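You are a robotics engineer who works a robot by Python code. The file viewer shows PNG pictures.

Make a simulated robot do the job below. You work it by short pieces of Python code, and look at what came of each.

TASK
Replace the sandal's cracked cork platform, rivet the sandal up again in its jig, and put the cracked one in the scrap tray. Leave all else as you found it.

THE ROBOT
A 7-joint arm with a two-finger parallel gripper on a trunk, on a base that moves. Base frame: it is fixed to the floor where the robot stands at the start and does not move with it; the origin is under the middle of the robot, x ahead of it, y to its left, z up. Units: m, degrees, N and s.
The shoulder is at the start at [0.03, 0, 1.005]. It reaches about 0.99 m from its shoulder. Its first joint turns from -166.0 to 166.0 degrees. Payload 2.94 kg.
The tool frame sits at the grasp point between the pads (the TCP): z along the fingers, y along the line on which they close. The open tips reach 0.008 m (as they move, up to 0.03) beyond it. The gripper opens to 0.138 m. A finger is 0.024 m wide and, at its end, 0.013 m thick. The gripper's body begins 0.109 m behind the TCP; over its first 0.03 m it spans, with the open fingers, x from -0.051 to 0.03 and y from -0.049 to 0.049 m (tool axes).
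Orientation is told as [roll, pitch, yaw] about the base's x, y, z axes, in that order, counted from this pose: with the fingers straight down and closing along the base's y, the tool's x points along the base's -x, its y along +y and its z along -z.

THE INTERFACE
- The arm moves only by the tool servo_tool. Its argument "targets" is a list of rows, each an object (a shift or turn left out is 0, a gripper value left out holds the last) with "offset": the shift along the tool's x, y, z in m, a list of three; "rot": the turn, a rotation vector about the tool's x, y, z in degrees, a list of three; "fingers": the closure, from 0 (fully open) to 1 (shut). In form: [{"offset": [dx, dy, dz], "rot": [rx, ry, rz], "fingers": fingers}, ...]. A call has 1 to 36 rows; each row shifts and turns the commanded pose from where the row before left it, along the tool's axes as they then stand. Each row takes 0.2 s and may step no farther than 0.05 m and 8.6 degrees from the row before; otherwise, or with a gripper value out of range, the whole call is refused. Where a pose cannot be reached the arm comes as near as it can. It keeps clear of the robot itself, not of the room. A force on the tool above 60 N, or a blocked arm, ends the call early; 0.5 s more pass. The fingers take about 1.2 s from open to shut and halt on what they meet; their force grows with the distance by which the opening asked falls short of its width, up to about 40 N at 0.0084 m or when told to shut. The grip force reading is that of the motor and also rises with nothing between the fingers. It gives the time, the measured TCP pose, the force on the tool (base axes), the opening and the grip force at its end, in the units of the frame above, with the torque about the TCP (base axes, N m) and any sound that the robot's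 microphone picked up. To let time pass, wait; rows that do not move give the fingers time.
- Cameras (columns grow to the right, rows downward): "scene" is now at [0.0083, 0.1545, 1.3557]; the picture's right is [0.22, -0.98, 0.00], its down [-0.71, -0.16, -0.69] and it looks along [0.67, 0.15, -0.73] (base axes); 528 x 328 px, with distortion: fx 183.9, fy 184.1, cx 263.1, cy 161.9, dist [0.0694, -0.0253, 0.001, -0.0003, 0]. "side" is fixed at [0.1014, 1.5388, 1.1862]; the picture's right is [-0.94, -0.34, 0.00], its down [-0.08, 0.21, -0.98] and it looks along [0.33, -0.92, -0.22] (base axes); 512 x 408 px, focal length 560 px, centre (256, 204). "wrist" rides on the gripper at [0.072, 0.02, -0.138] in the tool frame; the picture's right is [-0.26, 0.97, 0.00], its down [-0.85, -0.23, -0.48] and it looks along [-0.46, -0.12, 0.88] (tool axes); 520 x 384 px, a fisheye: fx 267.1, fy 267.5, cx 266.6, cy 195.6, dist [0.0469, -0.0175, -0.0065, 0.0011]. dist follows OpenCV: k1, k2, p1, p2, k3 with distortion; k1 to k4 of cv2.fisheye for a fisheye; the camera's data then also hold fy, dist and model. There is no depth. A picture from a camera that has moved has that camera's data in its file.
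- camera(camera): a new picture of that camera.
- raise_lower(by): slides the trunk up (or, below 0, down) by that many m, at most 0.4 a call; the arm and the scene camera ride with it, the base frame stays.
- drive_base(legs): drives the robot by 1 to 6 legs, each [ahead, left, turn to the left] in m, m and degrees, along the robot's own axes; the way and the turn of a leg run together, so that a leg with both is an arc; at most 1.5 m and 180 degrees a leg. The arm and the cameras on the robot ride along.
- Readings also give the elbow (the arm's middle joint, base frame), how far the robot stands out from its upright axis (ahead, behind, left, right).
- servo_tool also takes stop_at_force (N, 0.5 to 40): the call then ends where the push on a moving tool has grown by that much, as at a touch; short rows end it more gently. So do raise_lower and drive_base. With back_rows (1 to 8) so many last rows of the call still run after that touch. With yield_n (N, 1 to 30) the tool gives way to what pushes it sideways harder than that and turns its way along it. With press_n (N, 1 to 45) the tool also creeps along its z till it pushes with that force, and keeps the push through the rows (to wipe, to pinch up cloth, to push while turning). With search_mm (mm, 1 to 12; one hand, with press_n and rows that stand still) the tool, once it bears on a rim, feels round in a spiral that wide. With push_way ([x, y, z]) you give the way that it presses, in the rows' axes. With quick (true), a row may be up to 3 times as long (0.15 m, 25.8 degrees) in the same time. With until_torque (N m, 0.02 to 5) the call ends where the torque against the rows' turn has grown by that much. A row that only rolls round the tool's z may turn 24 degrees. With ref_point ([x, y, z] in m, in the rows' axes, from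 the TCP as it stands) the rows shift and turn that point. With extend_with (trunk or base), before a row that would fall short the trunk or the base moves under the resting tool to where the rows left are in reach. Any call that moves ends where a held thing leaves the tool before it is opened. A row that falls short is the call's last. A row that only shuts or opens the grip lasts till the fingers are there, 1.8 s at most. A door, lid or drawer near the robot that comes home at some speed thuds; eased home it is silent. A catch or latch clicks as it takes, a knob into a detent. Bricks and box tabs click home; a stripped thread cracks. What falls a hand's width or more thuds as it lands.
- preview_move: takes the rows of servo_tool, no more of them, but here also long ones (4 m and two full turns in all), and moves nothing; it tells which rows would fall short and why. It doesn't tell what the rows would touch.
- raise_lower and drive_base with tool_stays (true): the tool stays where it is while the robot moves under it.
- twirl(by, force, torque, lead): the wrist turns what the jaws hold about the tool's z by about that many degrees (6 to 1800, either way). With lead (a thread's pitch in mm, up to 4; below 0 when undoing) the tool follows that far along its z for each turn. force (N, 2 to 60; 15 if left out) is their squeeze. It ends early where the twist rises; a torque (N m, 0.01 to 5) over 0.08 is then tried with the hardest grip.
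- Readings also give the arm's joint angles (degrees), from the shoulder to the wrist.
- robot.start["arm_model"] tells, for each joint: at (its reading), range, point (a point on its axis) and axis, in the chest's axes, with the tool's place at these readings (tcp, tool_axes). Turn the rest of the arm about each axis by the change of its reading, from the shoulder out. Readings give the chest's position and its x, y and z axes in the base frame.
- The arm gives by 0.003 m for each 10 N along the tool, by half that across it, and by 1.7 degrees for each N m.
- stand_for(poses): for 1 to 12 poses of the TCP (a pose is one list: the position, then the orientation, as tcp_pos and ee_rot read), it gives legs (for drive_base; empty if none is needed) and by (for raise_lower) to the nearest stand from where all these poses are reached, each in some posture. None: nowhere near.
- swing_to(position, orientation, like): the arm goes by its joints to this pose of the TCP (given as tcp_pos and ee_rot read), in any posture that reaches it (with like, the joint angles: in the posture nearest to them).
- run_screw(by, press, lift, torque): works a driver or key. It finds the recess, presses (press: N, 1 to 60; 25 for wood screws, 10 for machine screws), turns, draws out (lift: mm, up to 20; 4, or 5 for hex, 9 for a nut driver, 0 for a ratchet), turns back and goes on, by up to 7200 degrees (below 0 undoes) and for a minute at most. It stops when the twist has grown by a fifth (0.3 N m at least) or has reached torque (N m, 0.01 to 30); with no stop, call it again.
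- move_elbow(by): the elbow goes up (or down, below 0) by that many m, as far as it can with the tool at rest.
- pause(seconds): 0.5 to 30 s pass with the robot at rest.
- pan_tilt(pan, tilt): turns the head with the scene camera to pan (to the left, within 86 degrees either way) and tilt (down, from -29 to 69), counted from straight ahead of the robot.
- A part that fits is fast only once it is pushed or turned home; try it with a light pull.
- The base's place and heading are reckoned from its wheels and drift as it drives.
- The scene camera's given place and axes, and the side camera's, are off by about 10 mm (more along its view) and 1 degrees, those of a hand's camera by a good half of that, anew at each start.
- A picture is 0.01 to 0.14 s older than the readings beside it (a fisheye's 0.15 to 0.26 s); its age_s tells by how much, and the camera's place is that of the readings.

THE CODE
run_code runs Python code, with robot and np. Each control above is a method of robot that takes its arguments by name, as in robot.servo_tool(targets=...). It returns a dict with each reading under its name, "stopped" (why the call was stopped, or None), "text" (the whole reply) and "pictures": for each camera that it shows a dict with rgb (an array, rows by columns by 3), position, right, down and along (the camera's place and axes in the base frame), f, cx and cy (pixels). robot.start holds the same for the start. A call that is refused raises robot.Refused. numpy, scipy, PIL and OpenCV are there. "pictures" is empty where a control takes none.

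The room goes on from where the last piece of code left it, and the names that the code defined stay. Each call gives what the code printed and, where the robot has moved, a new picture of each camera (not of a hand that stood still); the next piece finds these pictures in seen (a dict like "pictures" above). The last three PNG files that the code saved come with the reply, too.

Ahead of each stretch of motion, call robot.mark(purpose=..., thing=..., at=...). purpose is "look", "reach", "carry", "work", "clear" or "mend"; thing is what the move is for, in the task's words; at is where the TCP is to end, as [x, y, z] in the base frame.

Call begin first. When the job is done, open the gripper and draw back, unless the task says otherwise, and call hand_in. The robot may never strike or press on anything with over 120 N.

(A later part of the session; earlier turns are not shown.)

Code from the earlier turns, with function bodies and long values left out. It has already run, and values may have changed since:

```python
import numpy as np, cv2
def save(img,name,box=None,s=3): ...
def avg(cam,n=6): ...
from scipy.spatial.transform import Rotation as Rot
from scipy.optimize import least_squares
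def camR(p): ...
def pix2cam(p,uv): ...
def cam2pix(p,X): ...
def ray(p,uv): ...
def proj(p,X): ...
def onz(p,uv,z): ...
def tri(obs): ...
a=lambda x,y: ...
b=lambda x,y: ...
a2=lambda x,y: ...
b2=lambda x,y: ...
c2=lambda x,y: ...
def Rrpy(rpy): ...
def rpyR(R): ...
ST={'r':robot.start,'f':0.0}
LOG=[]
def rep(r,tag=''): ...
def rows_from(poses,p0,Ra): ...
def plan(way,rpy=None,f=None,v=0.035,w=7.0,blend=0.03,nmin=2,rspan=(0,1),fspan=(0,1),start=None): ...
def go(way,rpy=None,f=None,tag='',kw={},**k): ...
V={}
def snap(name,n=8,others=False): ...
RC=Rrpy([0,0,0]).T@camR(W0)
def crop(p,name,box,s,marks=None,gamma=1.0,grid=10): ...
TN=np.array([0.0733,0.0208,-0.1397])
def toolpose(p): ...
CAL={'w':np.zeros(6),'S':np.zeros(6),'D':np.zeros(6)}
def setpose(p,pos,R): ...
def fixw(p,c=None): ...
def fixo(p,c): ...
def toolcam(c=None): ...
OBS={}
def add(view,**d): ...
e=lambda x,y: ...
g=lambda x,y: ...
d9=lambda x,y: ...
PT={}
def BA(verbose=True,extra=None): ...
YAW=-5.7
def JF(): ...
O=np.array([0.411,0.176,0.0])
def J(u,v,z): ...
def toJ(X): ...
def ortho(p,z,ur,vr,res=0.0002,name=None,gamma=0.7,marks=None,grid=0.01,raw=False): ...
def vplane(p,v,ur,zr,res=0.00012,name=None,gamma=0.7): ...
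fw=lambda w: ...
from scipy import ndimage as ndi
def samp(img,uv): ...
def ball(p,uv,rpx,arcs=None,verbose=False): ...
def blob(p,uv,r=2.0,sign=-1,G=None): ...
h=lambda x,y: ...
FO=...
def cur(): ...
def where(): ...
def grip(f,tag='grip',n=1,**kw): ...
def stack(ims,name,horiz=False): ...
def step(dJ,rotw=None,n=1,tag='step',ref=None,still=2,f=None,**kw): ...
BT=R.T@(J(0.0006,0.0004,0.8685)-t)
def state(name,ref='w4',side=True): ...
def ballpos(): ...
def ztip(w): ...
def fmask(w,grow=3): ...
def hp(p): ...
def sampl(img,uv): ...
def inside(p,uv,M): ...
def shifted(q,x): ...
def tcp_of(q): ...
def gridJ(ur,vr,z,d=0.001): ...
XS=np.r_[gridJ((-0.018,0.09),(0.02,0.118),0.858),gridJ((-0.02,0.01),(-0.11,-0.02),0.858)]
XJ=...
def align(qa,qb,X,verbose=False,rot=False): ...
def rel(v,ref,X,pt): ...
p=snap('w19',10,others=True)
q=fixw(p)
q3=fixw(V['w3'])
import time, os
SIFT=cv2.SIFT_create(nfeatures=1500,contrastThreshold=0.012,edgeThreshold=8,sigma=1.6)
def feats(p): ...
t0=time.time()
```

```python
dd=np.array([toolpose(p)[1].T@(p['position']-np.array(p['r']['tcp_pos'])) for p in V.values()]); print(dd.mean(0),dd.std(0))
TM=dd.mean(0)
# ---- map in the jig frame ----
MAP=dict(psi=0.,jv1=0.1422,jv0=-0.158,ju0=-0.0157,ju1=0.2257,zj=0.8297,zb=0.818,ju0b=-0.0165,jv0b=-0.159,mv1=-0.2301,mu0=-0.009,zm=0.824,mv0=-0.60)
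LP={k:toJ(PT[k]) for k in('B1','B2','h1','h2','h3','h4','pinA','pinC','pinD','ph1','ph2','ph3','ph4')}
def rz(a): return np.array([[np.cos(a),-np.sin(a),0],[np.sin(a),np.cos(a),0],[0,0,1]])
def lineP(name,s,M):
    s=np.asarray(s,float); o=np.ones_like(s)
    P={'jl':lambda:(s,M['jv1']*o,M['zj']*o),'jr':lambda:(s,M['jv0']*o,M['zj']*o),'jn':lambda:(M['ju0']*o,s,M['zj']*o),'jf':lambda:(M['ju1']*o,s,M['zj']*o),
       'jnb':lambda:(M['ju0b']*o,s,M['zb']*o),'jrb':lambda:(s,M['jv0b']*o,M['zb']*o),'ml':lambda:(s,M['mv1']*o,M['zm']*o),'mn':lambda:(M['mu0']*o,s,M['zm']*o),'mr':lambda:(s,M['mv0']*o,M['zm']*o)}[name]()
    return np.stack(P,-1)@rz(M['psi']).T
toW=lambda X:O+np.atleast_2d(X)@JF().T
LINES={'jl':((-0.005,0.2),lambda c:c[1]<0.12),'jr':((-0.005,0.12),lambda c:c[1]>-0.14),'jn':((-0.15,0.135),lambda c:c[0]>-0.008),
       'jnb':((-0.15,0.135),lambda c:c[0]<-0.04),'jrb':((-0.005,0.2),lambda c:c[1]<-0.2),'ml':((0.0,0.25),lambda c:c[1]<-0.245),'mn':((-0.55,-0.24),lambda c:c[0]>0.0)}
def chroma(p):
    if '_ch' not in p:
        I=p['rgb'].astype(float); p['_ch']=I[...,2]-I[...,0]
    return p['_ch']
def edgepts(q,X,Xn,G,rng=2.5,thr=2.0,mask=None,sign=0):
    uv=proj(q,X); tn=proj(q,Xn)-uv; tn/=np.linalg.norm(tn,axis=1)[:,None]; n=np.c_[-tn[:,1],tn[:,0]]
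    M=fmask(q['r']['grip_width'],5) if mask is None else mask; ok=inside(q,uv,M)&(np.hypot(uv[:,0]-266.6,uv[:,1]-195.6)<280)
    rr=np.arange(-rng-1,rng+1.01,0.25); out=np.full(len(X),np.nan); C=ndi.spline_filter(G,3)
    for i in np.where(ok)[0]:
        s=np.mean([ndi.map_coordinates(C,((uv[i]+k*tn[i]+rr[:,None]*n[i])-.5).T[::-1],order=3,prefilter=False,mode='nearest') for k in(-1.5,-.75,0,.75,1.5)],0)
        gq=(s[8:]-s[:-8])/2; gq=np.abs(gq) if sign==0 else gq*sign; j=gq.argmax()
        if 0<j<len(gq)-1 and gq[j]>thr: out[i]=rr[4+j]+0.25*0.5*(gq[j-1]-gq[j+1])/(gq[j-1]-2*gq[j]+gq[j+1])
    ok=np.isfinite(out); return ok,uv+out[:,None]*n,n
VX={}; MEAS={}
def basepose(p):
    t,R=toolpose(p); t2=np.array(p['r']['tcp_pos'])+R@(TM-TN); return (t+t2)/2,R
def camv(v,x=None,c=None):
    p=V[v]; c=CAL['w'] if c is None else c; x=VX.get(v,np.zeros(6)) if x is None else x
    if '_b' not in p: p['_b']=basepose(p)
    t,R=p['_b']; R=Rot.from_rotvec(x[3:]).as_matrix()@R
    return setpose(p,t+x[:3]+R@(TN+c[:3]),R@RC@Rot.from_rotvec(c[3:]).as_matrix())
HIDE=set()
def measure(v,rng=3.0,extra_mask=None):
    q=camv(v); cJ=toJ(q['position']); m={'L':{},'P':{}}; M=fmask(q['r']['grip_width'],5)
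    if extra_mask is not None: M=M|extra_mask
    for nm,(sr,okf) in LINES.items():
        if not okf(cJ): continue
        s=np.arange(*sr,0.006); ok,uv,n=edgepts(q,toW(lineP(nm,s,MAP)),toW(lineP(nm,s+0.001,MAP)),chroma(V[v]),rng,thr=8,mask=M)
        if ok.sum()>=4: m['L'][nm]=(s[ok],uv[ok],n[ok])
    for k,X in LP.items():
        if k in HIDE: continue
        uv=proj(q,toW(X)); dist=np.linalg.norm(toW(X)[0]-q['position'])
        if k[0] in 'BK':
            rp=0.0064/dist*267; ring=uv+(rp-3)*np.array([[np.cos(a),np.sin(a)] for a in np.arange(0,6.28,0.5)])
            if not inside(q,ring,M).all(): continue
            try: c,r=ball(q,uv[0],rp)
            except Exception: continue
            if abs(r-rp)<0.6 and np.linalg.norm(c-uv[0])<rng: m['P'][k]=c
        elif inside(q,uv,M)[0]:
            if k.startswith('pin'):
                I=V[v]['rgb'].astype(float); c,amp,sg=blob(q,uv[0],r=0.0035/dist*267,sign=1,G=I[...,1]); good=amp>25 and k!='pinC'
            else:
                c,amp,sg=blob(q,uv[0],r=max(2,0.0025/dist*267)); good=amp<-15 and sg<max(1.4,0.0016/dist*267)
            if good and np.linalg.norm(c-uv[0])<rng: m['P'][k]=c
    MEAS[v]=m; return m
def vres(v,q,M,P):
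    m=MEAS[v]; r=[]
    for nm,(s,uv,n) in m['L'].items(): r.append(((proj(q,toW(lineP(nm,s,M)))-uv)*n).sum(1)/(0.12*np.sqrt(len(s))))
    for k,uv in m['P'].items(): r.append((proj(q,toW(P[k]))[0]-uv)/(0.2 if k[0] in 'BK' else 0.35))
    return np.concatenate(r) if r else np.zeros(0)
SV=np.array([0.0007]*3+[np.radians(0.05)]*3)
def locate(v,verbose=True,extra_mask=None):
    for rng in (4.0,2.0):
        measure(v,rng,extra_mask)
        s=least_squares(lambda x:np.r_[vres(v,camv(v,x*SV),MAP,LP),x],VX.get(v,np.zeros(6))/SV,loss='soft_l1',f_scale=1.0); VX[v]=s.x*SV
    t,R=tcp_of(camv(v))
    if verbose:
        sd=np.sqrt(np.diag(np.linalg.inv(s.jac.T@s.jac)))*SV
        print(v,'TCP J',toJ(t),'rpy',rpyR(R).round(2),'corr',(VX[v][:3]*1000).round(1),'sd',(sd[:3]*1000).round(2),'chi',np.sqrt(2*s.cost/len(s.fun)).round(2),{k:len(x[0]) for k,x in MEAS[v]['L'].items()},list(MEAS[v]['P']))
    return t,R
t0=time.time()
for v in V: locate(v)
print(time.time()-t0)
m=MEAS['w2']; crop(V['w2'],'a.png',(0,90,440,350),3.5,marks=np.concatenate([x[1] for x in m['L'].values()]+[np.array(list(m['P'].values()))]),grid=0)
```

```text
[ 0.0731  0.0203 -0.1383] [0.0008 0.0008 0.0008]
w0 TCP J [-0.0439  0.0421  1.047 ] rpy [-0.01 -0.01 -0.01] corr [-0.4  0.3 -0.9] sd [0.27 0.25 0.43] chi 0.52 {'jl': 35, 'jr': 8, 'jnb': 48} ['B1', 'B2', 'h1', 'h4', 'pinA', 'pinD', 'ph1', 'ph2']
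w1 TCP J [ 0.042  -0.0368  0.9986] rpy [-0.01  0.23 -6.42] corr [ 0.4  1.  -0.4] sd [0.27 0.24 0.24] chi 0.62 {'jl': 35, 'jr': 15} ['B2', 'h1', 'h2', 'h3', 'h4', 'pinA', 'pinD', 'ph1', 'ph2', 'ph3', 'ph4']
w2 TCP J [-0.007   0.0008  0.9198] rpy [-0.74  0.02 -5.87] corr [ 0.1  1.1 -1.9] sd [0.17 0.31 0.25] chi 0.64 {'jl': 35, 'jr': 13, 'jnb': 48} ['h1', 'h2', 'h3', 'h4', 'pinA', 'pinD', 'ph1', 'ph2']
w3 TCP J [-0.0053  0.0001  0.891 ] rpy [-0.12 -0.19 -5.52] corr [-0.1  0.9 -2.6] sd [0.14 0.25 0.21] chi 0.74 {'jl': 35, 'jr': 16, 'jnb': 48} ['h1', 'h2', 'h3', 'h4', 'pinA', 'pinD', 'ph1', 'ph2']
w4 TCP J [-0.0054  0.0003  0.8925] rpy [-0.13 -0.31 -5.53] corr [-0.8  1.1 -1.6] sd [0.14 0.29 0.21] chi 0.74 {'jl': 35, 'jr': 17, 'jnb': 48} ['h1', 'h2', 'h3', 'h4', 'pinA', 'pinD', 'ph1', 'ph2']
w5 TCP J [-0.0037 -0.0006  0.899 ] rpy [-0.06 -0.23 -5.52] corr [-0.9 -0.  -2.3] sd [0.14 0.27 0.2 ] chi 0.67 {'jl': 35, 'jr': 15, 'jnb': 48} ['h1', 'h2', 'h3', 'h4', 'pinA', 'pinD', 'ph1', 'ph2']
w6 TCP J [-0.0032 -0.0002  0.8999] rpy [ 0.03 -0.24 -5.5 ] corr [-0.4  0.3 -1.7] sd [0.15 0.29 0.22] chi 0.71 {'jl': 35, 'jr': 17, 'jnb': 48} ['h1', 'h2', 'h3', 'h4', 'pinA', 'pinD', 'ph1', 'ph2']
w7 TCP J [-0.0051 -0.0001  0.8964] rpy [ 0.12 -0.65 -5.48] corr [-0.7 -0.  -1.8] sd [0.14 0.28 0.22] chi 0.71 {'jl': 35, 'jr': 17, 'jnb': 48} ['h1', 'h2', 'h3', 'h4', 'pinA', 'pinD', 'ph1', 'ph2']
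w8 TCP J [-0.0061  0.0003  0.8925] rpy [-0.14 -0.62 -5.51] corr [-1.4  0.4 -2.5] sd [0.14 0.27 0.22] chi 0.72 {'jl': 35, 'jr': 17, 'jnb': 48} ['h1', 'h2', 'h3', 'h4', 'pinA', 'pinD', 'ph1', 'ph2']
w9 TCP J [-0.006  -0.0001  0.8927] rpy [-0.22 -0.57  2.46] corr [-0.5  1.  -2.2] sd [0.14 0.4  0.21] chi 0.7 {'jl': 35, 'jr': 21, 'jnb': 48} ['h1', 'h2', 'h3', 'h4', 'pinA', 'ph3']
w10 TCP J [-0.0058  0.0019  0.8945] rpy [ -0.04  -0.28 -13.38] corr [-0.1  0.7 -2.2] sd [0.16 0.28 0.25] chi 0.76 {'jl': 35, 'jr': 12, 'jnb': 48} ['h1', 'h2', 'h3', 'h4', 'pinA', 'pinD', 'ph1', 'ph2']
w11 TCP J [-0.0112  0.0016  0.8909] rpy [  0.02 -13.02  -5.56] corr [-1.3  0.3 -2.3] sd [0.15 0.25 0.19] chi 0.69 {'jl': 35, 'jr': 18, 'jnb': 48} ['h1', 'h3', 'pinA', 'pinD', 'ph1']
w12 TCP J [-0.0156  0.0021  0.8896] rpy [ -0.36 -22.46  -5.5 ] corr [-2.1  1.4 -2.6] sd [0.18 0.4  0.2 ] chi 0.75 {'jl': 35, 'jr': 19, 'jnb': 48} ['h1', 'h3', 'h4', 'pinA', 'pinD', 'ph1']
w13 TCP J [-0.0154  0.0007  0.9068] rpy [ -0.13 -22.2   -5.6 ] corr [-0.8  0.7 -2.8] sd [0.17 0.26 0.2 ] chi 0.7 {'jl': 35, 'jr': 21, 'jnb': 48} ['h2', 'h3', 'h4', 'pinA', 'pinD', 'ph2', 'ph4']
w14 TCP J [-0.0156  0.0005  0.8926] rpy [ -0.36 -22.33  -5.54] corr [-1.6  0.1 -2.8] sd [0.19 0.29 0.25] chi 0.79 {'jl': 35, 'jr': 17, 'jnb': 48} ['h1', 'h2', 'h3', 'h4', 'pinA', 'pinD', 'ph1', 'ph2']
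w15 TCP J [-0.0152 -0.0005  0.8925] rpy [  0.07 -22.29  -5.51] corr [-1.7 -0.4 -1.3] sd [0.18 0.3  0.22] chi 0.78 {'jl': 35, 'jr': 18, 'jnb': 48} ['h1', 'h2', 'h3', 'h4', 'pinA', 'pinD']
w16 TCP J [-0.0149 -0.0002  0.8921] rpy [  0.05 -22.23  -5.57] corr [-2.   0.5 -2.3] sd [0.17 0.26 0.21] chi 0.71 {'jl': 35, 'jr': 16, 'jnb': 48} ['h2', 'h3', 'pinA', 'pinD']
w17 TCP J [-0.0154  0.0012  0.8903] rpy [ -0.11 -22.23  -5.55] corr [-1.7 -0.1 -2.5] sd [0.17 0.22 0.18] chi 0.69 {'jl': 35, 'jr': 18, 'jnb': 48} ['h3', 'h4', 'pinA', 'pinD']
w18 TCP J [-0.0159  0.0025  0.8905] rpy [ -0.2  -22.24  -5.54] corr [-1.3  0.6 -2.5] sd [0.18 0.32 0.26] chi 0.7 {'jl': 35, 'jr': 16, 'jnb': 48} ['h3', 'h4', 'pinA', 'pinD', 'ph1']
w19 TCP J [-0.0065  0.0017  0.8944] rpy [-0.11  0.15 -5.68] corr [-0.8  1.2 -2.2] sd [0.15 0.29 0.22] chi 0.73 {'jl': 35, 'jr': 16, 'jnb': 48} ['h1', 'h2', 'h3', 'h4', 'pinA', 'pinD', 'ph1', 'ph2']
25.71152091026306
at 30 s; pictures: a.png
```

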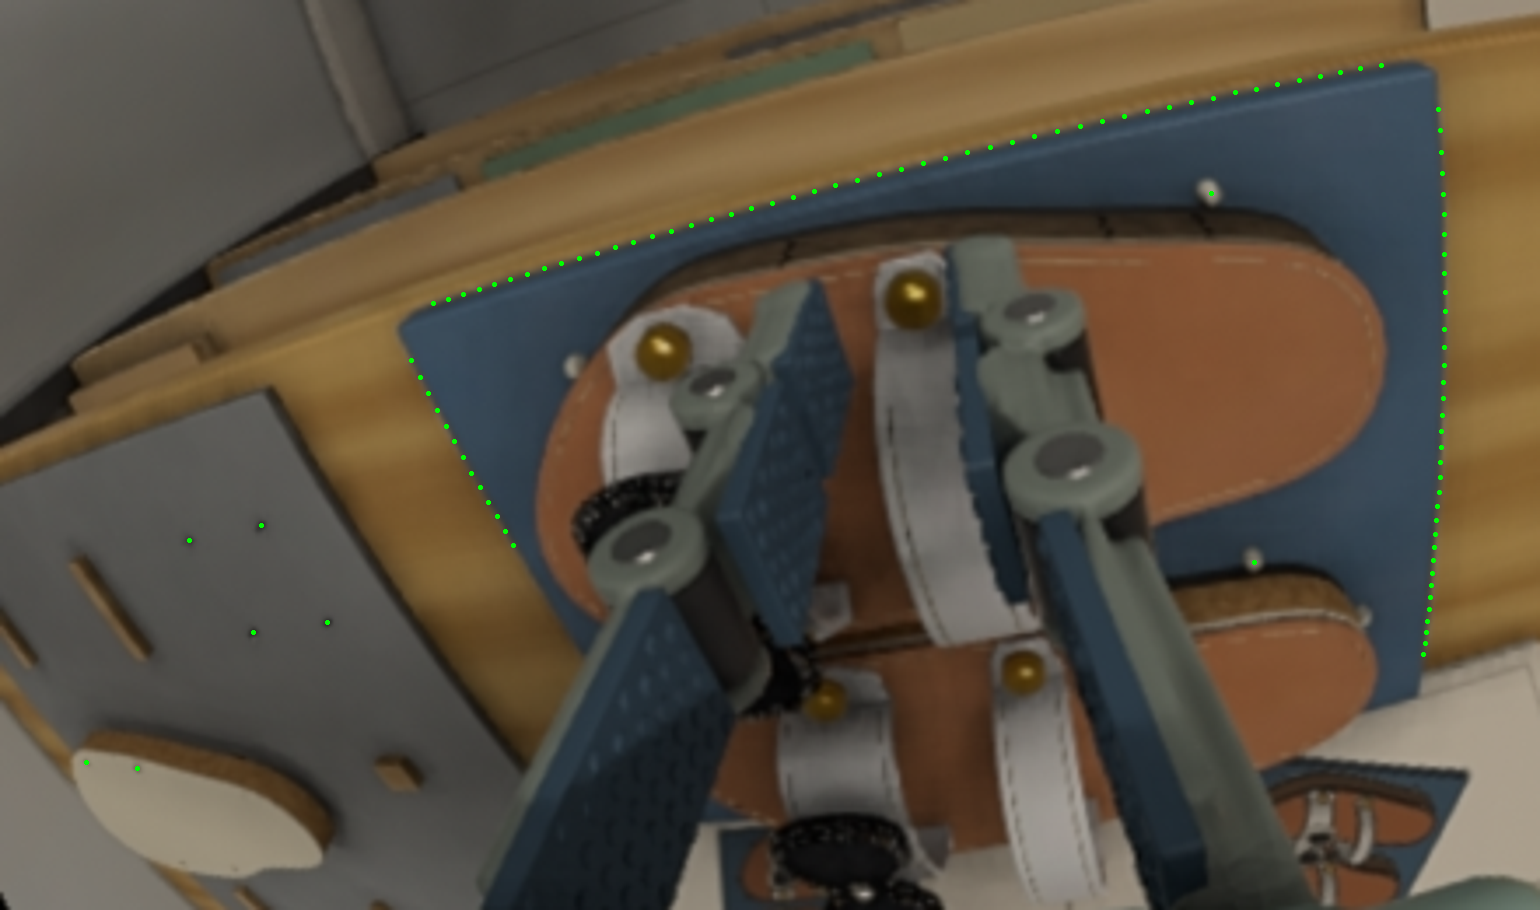

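```python
from scipy.sparse import lil_matrix
TN=TM.copy()
for p in V.values(): p.pop('_b',None)
VX={v:np.zeros(6) for v in V}
LP['KR1']=toJ(PT['R1']);LP['KR2']=toJ(PT['R2']); HIDE|={'KR1','KR2','pinC'}
for v in ('w0','w1','w2'):
    MEAS[v]['P']['KR1']=OBS['R1'][v]; MEAS[v]['P']['KR2']=OBS['R2'][v]
    for k in('B1','B2'):
        if v in OBS[k]: MEAS[v]['P'][k]=OBS[k][v]
MEAS['w3']['P']['KR1']=np.array([259.2344,190.538])
FG=np.array([0.0117,0.0005,0.0129,0.0139,-0.0372,0.0123,0.0149,-0.0773]); ZT={0.0237:0.0309,0.0549:0.0311,0.1378:0.0094}
LEV2=[['B1','B2','KR1','KR2'],['h1','h2','h3','h4'],['ph1','ph2','ph3','ph4'],['pinA','pinD']]
def GBA(views=None,verbose=True):
    global FG
    views=[v for v in (views or MEAS)]; mk=list(MAP); lk=list(LP); ws=sorted(ZT); M0=dict(MAP); L0={k:LP[k].copy() for k in lk}
    x0=np.r_[CAL['w'],FG,[ZT[w] for w in ws],[MAP[k] for k in mk],np.ravel([LP[k] for k in lk]),np.ravel([VX[v] for v in views])]
    i1=14+len(ws); i2=i1+len(mk); i3=i2+3*len(lk)
    def un(x): return dict(zip(mk,x[i1:i2])),{k:x[i2+3*i:i2+3*i+3] for i,k in enumerate(lk)}
    def glob(x):
        M,P=un(x); r=list(x[:3]/0.005)+list(x[3:6]/0.009); hw,dy,x1,y1,z1,x2,y2,z2=x[6:14]; tc=toolcam(x[:6]); r+=[(hw-0.012)/0.001,dy/0.0007,(x[14+ws.index(0.1378)]-0.008)/0.001]
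        for w,kind,s,uv in FO:
            zt=x[14+ws.index(w)]
            X={'tipN':(hw,s*(w/2+dy),zt),'tipF':(-hw,s*(w/2+dy),zt),'pin1':(x1,s*(w/2+y1),zt+z1),'pin2':(x2,s*(w/2+y2),zt+z2)}[kind]
            r+=list((proj(tc,np.array(X))[0]-uv)/(0.3 if kind[0]=='p' else 0.5))
        for grp in LEV2:
            z=np.array([P[k][2] for k in grp]); r+=list((z-z.mean())/0.0002)
        r+=[(M[k]-M0[k])/0.01 for k in mk]+list(np.ravel([(P[k]-L0[k])/0.01 for k in lk]))
        r+=[(M['ju0b']-M['ju0']+0.0004)/0.0005,(M['jv0b']-M['jv0']+0.0004)/0.0005]
        return np.array(r)
    def vw(x,i):
        M,P=un(x); xv=x[i3+6*i:i3+6*i+6]; return np.r_[vres(views[i],camv(views[i],xv,x[:6]),M,P),xv/SV]
    f=lambda x:np.concatenate([glob(x)]+[vw(x,i) for i in range(len(views))])
    ns=[len(glob(x0))]+[len(vw(x0,i)) for i in range(len(views))]; cs=np.r_[0,np.cumsum(ns)]
    def jac(x):
        f0=f(x); Jm=np.zeros((len(f0),len(x))); h=1e-6
        for j in range(i3):
            y=x.copy(); y[j]+=h
            if 6<=j<i1: Jm[:cs[1],j]=(glob(y)-f0[:cs[1]])/h
            elif j>=i2:
                k=lk[(j-i2)//3]; Jm[:cs[1],j]=(glob(y)-f0[:cs[1]])/h
                for i,v in enumerate(views):
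                    if k in MEAS[v]['P']: Jm[cs[i+1]:cs[i+2],j]=(vw(y,i)-f0[cs[i+1]:cs[i+2]])/h
            else: Jm[:,j]=(f(y)-f0)/h
        for j in range(6):
            y=x.copy(); y[i3+j::6]+=h; d=(f(y)-f0)/h
            for i in range(len(views)): Jm[cs[i+1]:cs[i+2],i3+6*i+j]=d[cs[i+1]:cs[i+2]]
        return Jm
    x=x0
    for it in range(3):
        r=f(x); Jm=jac(x); wt=1/np.sqrt(np.sqrt(1+(r/1.5)**2)); A=Jm*wt[:,None]; H=A.T@A; x=x-np.linalg.solve(H,A.T@(r*wt))
    sd=np.sqrt(np.diag(np.linalg.inv(H))); CAL['w']=x[:6].copy(); FG=x[6:14].copy(); ZT.update(zip(ws,x[14:i1])); M,P=un(x); MAP.update(M); LP.update({k:P[k].copy() for k in P})
    for i,v in enumerate(views): VX[v]=x[i3+6*i:i3+6*i+6].copy()
    if verbose:
        print('cam',x[:3]*1000,np.degrees(x[3:6]),'sd',sd[:3]*1000,np.degrees(sd[3:6])); print('finger',FG,{w:round(float(z),4) for w,z in ZT.items()})
        print({k:(round(float(M[k]),4),round(sd[i1+i]*1000,1)) for i,k in enumerate(mk)})
        for i,k in enumerate(lk): print(k,LP[k],(sd[i2+3*i:i2+3*i+3]*1000).round(1))
        X=np.array([VX[v] for v in views]); print('view corr sd',X[:,:3].std(0)*1000,np.degrees(X[:,3:].std(0)),'cost',(f(x)**2).sum(),len(r))
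t0=time.time(); GBA(); print(time.time()-t0)
for v in V:
    t,R=tcp_of(camv(v)); print(v,toJ(t),rpyR(R).round(2),(VX[v][:3]*1000).round(1),np.degrees(VX[v][3:]).round(2))
```

```text
cam [0.5878 6.2656 1.8849] [-0.022   0.1961 -0.6446] sd [0.2919 0.1968 0.8333] [0.0513 0.0668 0.038 ]
finger [ 0.0117  0.0005  0.0133  0.0138 -0.0374  0.0131  0.0147 -0.0774] {0.0237: 0.0287, 0.0549: 0.029, 0.1378: 0.0076}
{'psi': (-0.0014, np.float64(1.0)), 'jv1': (0.1426, np.float64(0.5)), 'jv0': (-0.1563, np.float64(0.6)), 'ju0': (-0.0152, np.float64(0.6)), 'ju1': (0.2257, np.float64(10.0)), 'zj': (0.8351, np.float64(0.8)), 'zb': (0.8221, np.float64(0.8)), 'ju0b': (-0.0156, np.float64(0.4)), 'jv0b': (-0.1567, np.float64(0.8)), 'mv1': (-0.2301, np.float64(10.0)), 'mu0': (-0.009, np.float64(10.0)), 'zm': (0.824, np.float64(10.0)), 'mv0': (-0.6, np.float64(10.0))}
B1 [0.1219 0.0007 0.8706] [0.9 0.3 0.9]
B2 [ 0.1196 -0.059   0.8706] [0.8 0.4 0.9]
h1 [ 0.0427 -0.2718  0.8285] [0.6 1.1 0.8]
h2 [ 0.0927 -0.2721  0.8285] [0.7 1.1 0.8]
h3 [ 0.0426 -0.3214  0.8284] [0.6 1.3 0.8]
h4 [ 0.0925 -0.3213  0.8285] [0.7 1.3 0.8]
pinA [0.0031 0.076  0.8407] [0.4 0.3 0.8]
pinC [ 0.0086 -0.1022  0.837 ] [10. 10. 10.]
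pinD [0.1262 0.0769 0.8406] [0.8 0.4 0.8]
ph1 [ 0.1581 -0.4777  0.853 ] [1.1 2.2 0.9]
ph2 [ 0.1556 -0.5367  0.8531] [1.1 2.5 1. ]
ph3 [ 0.2447 -0.4775  0.853 ] [1.5 2.4 1. ]
ph4 [ 0.2484 -0.5393  0.8531] [1.7 2.8 1. ]
KR1 [0.0009 0.0008 0.8706] [0.5 0.2 0.9]
KR2 [-0.0012 -0.0592  0.8706] [0.4 0.4 0.9]
view corr sd [0.4099 0.4704 0.3904] [0.0325 0.0145 0.0435] cost 285.29916838209044 2488
2.290123224258423
w0 [-0.0442  0.0421  1.0488] [ 0.01  0.02 -0.01] [-0.4 -0.2 -0.5] [ 0.01  0.02 -0.01]
w1 [ 0.0411 -0.0367  1.0011] [ 0.11  0.27 -6.27] [-0.3  0.6  0.7] [ 0.05 -0.01  0.15]
w2 [-0.0065  0.0006  0.9231] [-0.47  0.1  -5.86] [ 0.7  0.3 -0.1] [-0.02  0.    0.05]
w3 [-0.0046  0.      0.8946] [ 0.17 -0.1  -5.54] [ 0.7  0.2 -0.4] [-0.03  0.01 -0.02]
w4 [-0.0048  0.      0.8961] [ 0.19 -0.23 -5.53] [0.  0.2 0.6] [-0.05  0.01  0.  ]
w5 [-0.0032 -0.0007  0.9024] [ 0.2  -0.16 -5.52] [-0.2 -0.8 -0.3] [-0.02  0.02 -0.01]
w6 [-0.0027 -0.0002  0.9033] [ 0.23 -0.18 -5.52] [ 0.3 -0.3  0.2] [ 0.01 -0.01 -0.02]
w7 [-0.0046 -0.0001  0.8999] [ 0.37 -0.59 -5.52] [-0.  -0.6  0.2] [-0.01 -0.   -0.06]
w8 [-0.0055  0.0001  0.8961] [ 0.15 -0.54 -5.52] [-0.6 -0.4 -0.3] [-0.    0.   -0.02]
w9 [-0.0055 -0.0005  0.8962] [ 0.09 -0.56  2.45] [ 0.2  0.  -0. ] [-0.05 -0.02  0.04]
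w10 [-0.0052  0.0019  0.898 ] [  0.23  -0.15 -13.4 ] [ 0.6  0.1 -0.1] [ 0.02 -0.01 -0.02]
w11 [-0.0106  0.002   0.8944] [  0.12 -12.97  -5.64] [-0.1 -0.  -0.1] [ 0.06 -0.01 -0.02]
w12 [-0.0148  0.002   0.8933] [ -0.07 -22.37  -5.6 ] [-0.6  0.5 -0.1] [-0.02  0.02  0.03]
w13 [-0.0147  0.001   0.9103] [  0.01 -22.14  -5.68] [ 0.7  0.3 -0.5] [ 0.08  0.02 -0.  ]
w14 [-0.0148  0.0002  0.8963] [ -0.   -22.18  -5.64] [-0.2 -0.9 -0.2] [-0.02 -0.    0.01]
w15 [-0.0143  0.      0.896 ] [  0.17 -22.23  -5.58] [-0.1 -0.6  1. ] [ 0.02 -0.02 -0.03]
w16 [-0.0141  0.0005  0.8957] [  0.07 -22.16  -5.68] [-0.5  0.6  0.1] [-0.   -0.02  0.05]
w17 [-0.0147  0.0018  0.8939] [ -0.07 -22.19  -5.63] [-0.3 -0.2 -0.1] [ 0.01  0.   -0.03]
w18 [-0.0152  0.0029  0.8942] [ -0.09 -22.13  -5.61] [0.2 0.3 0.1] [ 0.01 -0.02  0.  ]
w19 [-0.0059  0.0019  0.8977] [ 0.06  0.21 -5.7 ] [-0.   0.7 -0.2] [ 0.04 -0.   -0.02]
at 30 s; pictures: none, as the robot has not moved
```

```python
def ztip(w): return float(np.interp(w,[0,0.013,0.024,0.04,0.055,0.07,0.085,0.1,0.115,0.13,0.138],[0.0274,0.0282,0.0287,0.0292,0.029,0.0277,0.0256,0.0226,0.0183,0.0121,0.0076]))
EST={'t':None,'R':None}
def cur(): return EST['t'].copy(),EST['R'].copy()
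def look(name,n=8,others=False,extra_mask=None,set_=True):
    p=avg('wrist',n); p['r']={k:v for k,v in ST['r'].items() if k!='pictures'}; V[name]=p; VX.pop(name,None)
    if others: p['S']=avg('scene',3); p['D']=avg('side',4)
    t,R=locate(name,extra_mask=extra_mask)
    if EST['t'] is not None: print('   off dead reckoning (mm)',((t-EST['t'])@JF()*1000).round(2),Rot.from_matrix(R@EST['R'].T).as_rotvec(degrees=True).round(2))
    if set_: EST['t'],EST['R']=t,R
    return camv(name)
def rep(r,tag=''):
    ST['r']=r; LOG.append((tag,{k:v for k,v in r.items() if k not in('pictures',)}))
    extra=[l for l in r['text'].split('\n') if not l.startswith(('time_s','tcp_pos','ee_rot','wrist_force','moment','grip_width','grasp_force','joint angles','elbow','trunk travel','robot x','stands out','chest','head pan','joints allow','stopped in','mean force'))]
    mf=[l for l in r['text'].split('\n') if l.startswith('mean force')]; F=np.array(eval(mf[0].split(':')[1])) if mf else np.array(r['wrist_force']); ST['F']=F@JF()
    print(tag,'t',r['time_s'],'read J',toJ(r['tcp_pos']),r['ee_rot'],'F(mean)' if mf else 'F',ST['F'].round(1),'M',(np.array(r['moment'])@JF()).round(2),'w',r['grip_width'],'gf',r['grasp_force'],'STOP: '+str(r['stopped']) if r['stopped'] else '',extra or '','trunk',r['chest position'][2])
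    return r
def send(rows,tag='',**kw):
    for i in range(0,len(rows),36):
        r=robot.servo_tool(targets=rows[i:i+36],**kw)
        t,R=cur()
        for row in rows[i:i+36]:
            t=t+R@np.array(row.get('offset',[0,0,0])); R=R@Rot.from_rotvec(row.get('rot',[0,0,0]),degrees=True).as_matrix()
            if 'fingers' in row: ST['f']=row['fingers']
        EST['t'],EST['R']=t,R
        if r['stopped'] or 'press_n' in kw or 'yield_n' in kw:
            p=r['pictures'].get('wrist') or robot.camera(camera='wrist')['pictures']['wrist']; p=dict(p); p['r']=r; EST['t'],EST['R']=basepose(p)
            if r['stopped']: break
    return rep(r,tag)
def go(way,rpy=None,f=None,tag='',kw={},still=0,**k): return send(plan(way,rpy,f,**k)+[{}]*still,tag,**kw)
def step(dJ,rotw=None,n=1,tag='step',ref=None,still=2,f=None,**kw):
    t,R=cur(); poses=[]; d=JF()@np.array(dJ,float); rv=np.zeros(3) if rotw is None else JF()@np.radians(rotw); rf=np.zeros(3) if ref is None else np.array(ref)
    for i in range(1,n+1):
        Ri=Rot.from_rotvec(rv*i/n).as_matrix()@R; poses.append((t+R@rf+d*i/n-Ri@rf,Ri,f))
    return send(rows_from(poses,t,R)+[{}]*still,tag,**kw)
def grip(f,tag='grip',n=1,**kw): return send([{'fingers':float(f)}]*n,tag,**kw)
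EST['t'],EST['R']=tcp_of(camv('w19'))
cap=toJ(onz(camv('w19'),[258.3931,190.0998],0.8712))[0]; print(cap)
robot.mark(purpose='reach',thing='rivet cap (narrow strap, near side)',at=list(J(cap[0]-0.0055,cap[1],0.8955)))
go([J(cap[0]-0.0055,cap[1],0.8955)],[0,0,YAW],None,'down',v=0.004)
grip(fw(0.0100)); q=look('w20',6)
robot.mark(purpose='work',thing='rivet cap (narrow strap, near side): lift off',at=list(J(cap[0]-0.0055,cap[1],0.9035)))
step([0,0,0.006],n=3,tag='lift',still=2); q=look('w21',8,others=True)
stack([crop(V['w20'],None,(215,150,305,220),9,gamma=0.55),crop(V['w21'],None,(215,150,305,220),9,gamma=0.55)],'a.png',True)
crop(V['w21']['D'],'b.png',(272,185,352,235),14,gamma=0.55)
```

```text
[0.0002 0.0015 0.8712]
down t 30.2 read J [-0.0057  0.0018  0.8961] [0.2, 0.1, -5.8] F [-1.1 -0.5  2.1] M [-0.05 -0.04 -0.01] w 0.0191 gf 0.1   trunk 1.0057
grip t 30.8 read J [-0.0057  0.0014  0.8957] [0.0, 0.0, -5.7] F(mean) [ 0.  -0.7  2. ] M [-0.06  0.    0.01] w 0.0128 gf 10.8   trunk 1.0057
w20 TCP J [-0.0056  0.0015  0.8958] rpy [ 0.03  0.06 -5.71] corr [ 0.2 -0.7 -0.1] sd [0.12 0.17 0.15] chi 0.27 {'jl': 35, 'jr': 18, 'jnb': 48} ['h1', 'h2', 'h3', 'h4', 'pinA', 'pinD', 'ph1', 'ph2']
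   off dead reckoning (mm) [-0.34 -0.03  0.28] [ 0.04  0.06 -0.01]
lift t 31.9 read J [-0.0062  0.0011  0.9005] [0.1, 0.1, -5.7] F(mean) [ 0.  -0.1 -0.4] M [ 0.01  0.03 -0.01] w 0.0128 gf 11.3   trunk 1.0057
w21 TCP J [-0.0061  0.0016  0.9005] rpy [ 0.08  0.1  -5.68] corr [0.  0.2 0.1] sd [0.12 0.16 0.16] chi 0.26 {'jl': 35, 'jr': 18, 'jnb': 48} ['h1', 'h2', 'h3', 'h4', 'pinA', 'pinD', 'ph1', 'ph2']
   off dead reckoning (mm) [-0.47  0.08 -1.27] [0.05 0.04 0.03]
at 32 s; pictures: scene, wrist, side, a.png, b.png
```

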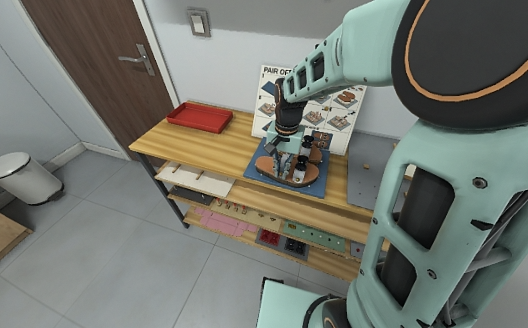

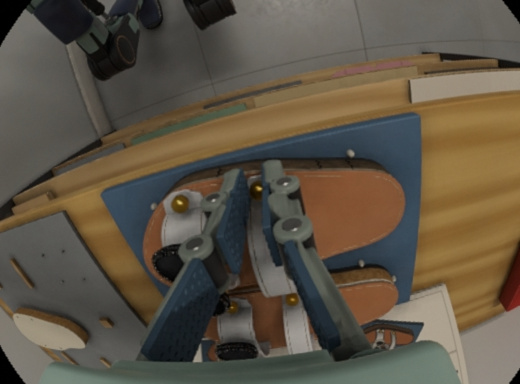

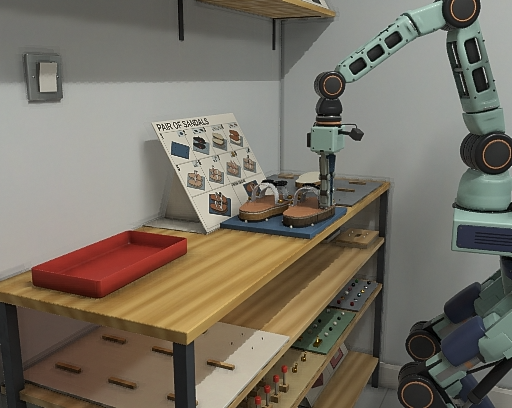

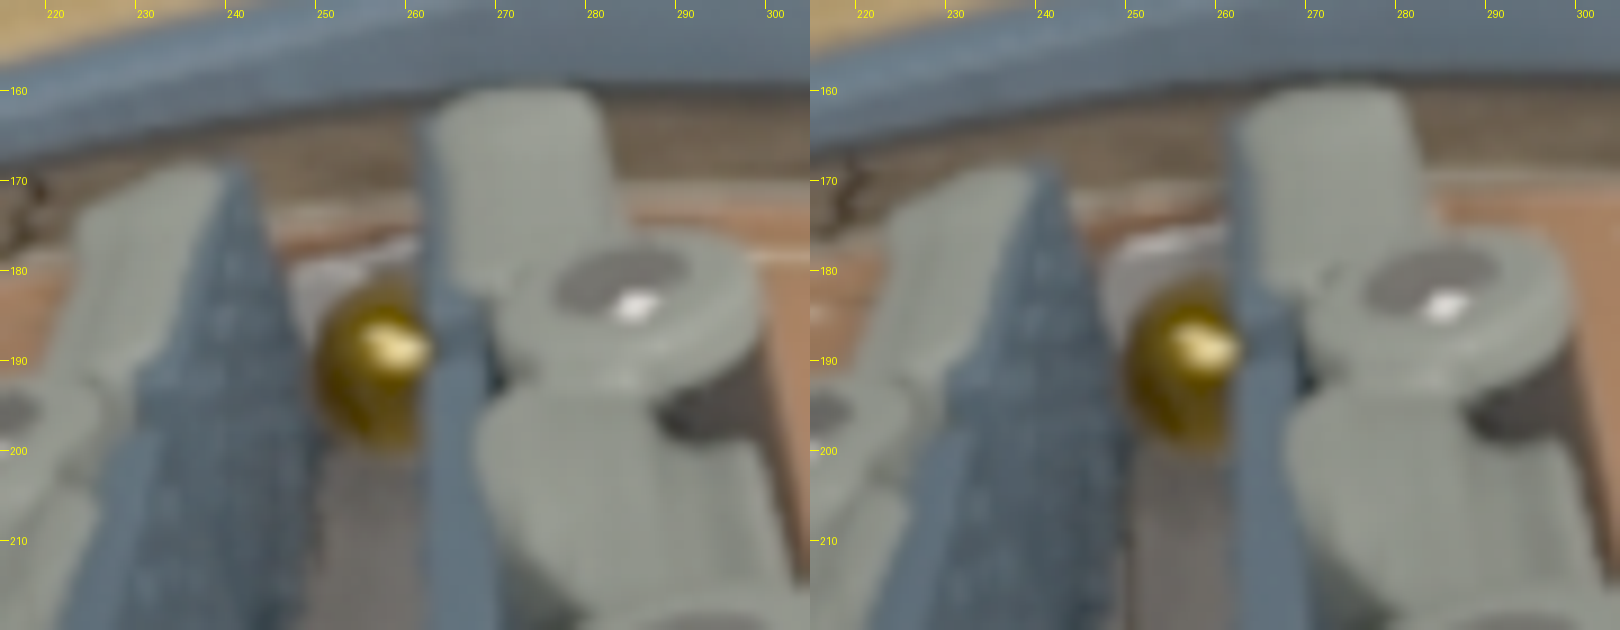

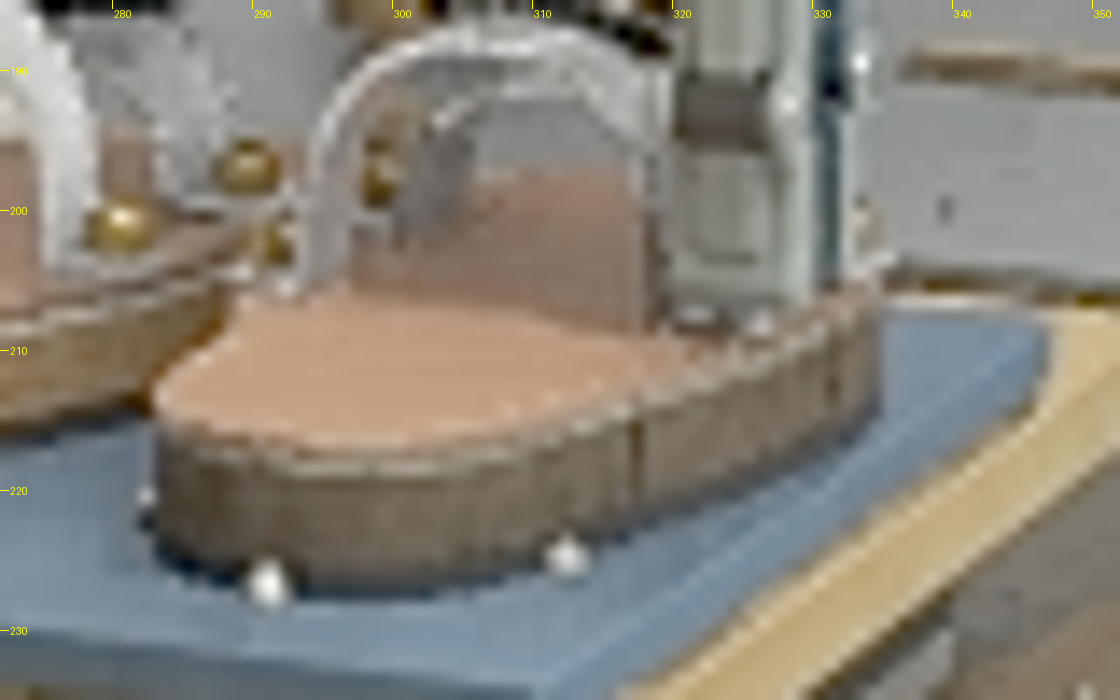

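```python
def heldball(v,zt,guess=(258.8,190.3)):
    q=camv(v); c,r=ball(q,guess,9.6,arcs=[(80,285)]); tc=toolcam(); d=ray(tc,c)[0]; X=tc['position']+d*(zt-tc['position'][2])/d[2]; print('held ball px',c.round(2),round(r,2),'tool',X); return X
BT=heldball('w21',0.0248); heldball('w20',0.0248); heldball('w4',0.0255)
RU=Rrpy([0,0,YAW])
def tcp_for(Pj,pt,R=None): R=RU if R is None else R; return J(*Pj)-R@pt
BT[1]=0
tgt=tcp_for((LP['h1'][0],LP['h1'][1],0.845),BT)
robot.mark(purpose='carry',thing='rivet cap to its peg on the mat',at=list(tgt-[0,0,0.0135]))
go([J(-0.008,0.0016,0.955),J(0.0,-0.14,0.955),tgt+[0,0,0.06],tgt],RU,None,'toPeg',v=0.04,still=1)
q=look('w22',10)
crop(V['w22'],'a.png',(225,150,295,220),14,gamma=0.6,marks=proj(q,toW([LP['h1']+[0,0,dz] for dz in(-.0025,0,.0025)])))
m=MEAS['w22']; crop(V['w22'],'b.png',(0,0,520,384),3,marks=np.concatenate([x[1] for x in m['L'].values()]+[np.array(list(m['P'].values()))]),grid=0)
```

```text
held ball px [259.65 190.39] 9.99 tool [-0.0059  0.0007  0.0248]
held ball px [259.91 190.35] 10.17 tool [-0.0059  0.0008  0.0248]
held ball px [258.84 189.12] 9.96 tool [-0.0052  0.0003  0.0255]
toPeg t 34.7 read J [ 0.039  -0.2725  0.8702] [-0.2, -0.2, -5.7] F [-0.3  0.1  0.9] M [ 0.   -0.03  0.01] w 0.0128 gf 10.5   trunk 1.0057
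w22 TCP J [ 0.0393 -0.2724  0.8715] rpy [-0.2  -0.16 -5.78] corr [ 0.4 -0.1  1.3] sd [0.53 0.63 0.62] chi 0.69 {} ['ph1', 'ph2']
   off dead reckoning (mm) [ 2.4  -0.58  1.66] [-0.21 -0.14 -0.08]
at 35 s; pictures: scene, wrist, side, a.png, b.png
```

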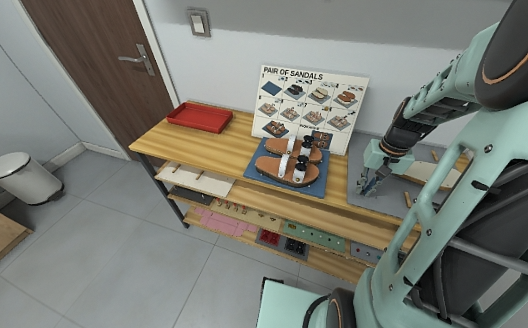

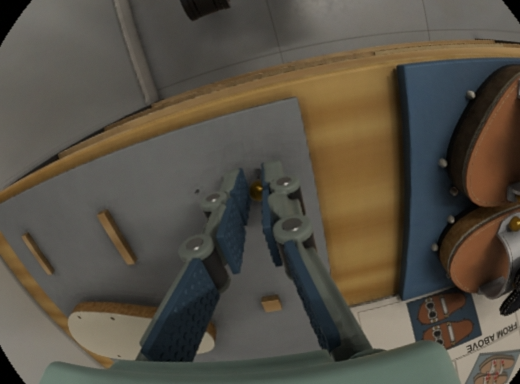

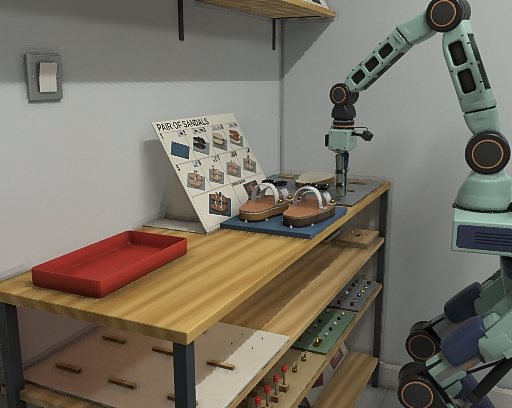

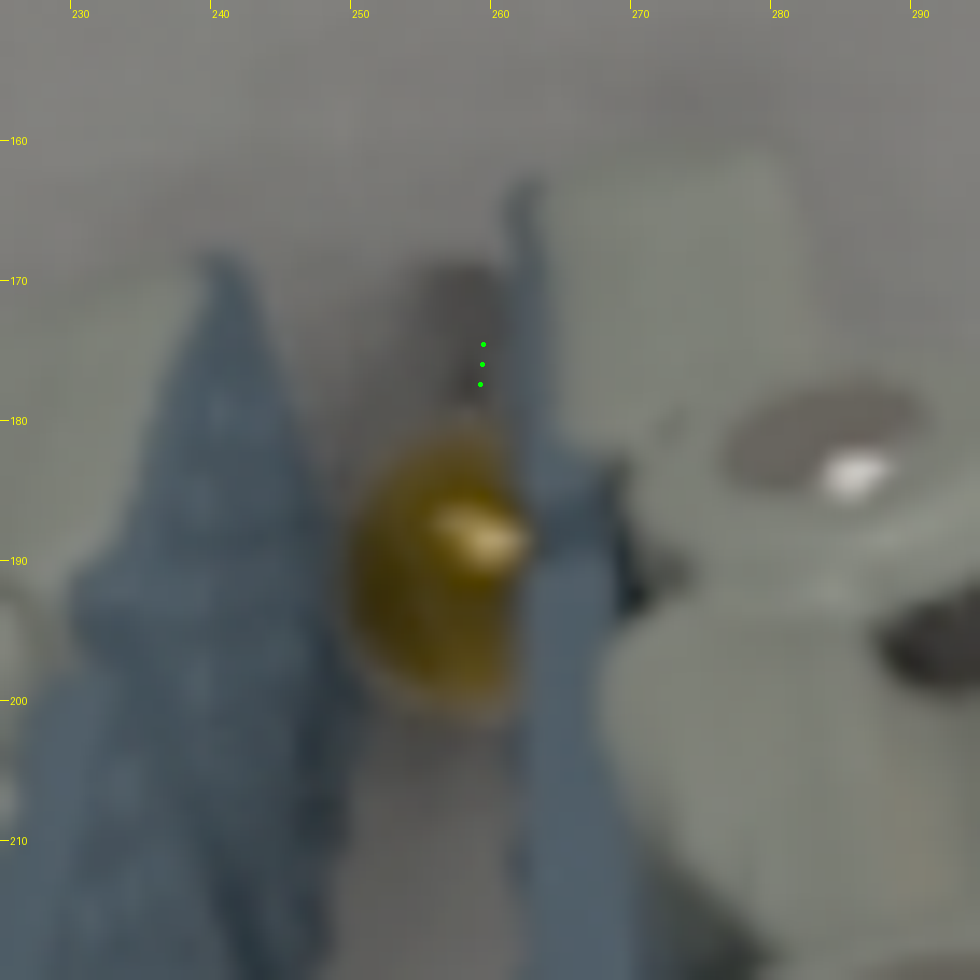

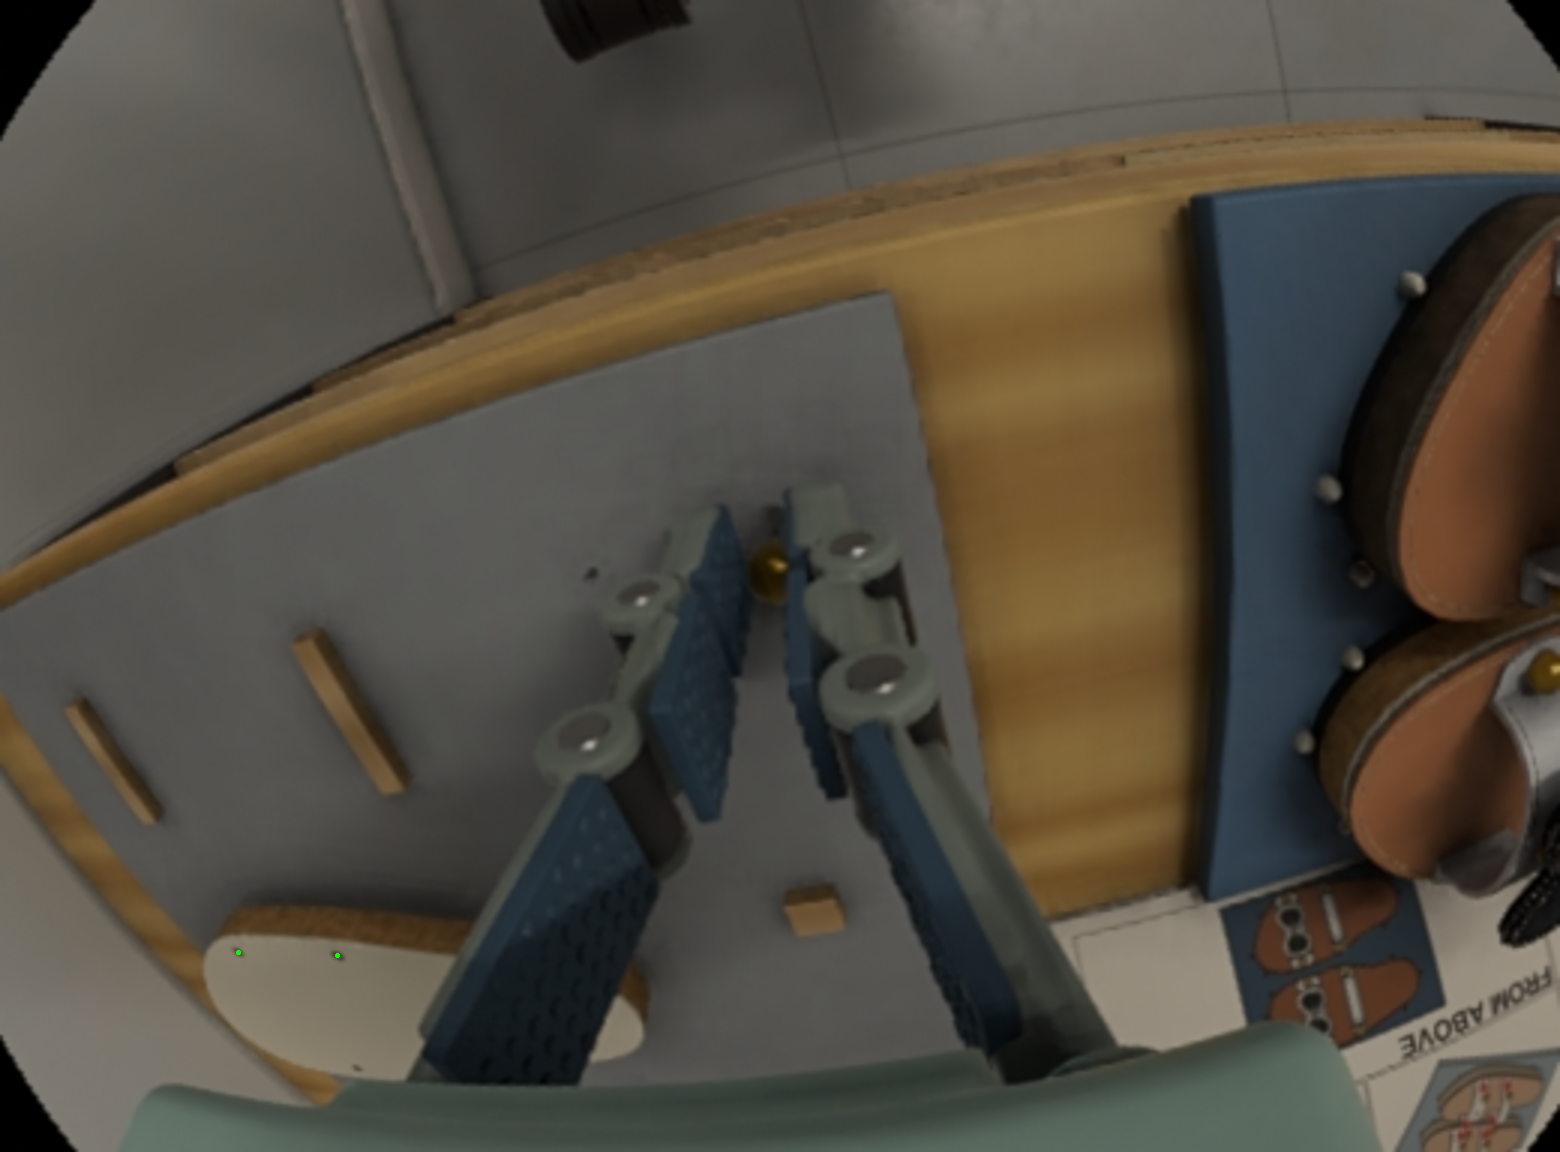

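```python
q=camv('w22',np.zeros(6)); print(toJ(q['position']))
mk=[proj(q,toW(lineP(nm,np.arange(*LINES[nm][0],0.01),MAP))) for nm in('jrb','jr','jn','ml','mn')]+[proj(q,toW(list(LP.values())))]
crop(V['w22'],'a.png',(270,40,520,320),5,marks=np.concatenate(mk),gamma=0.6)
crop(V['w22'],'b.png',(170,150,290,215),12,marks=np.concatenate(mk),gamma=0.6)
```

```text
[-0.0351 -0.2453  1.0063]
at 35 s; pictures: a.png, b.png
```

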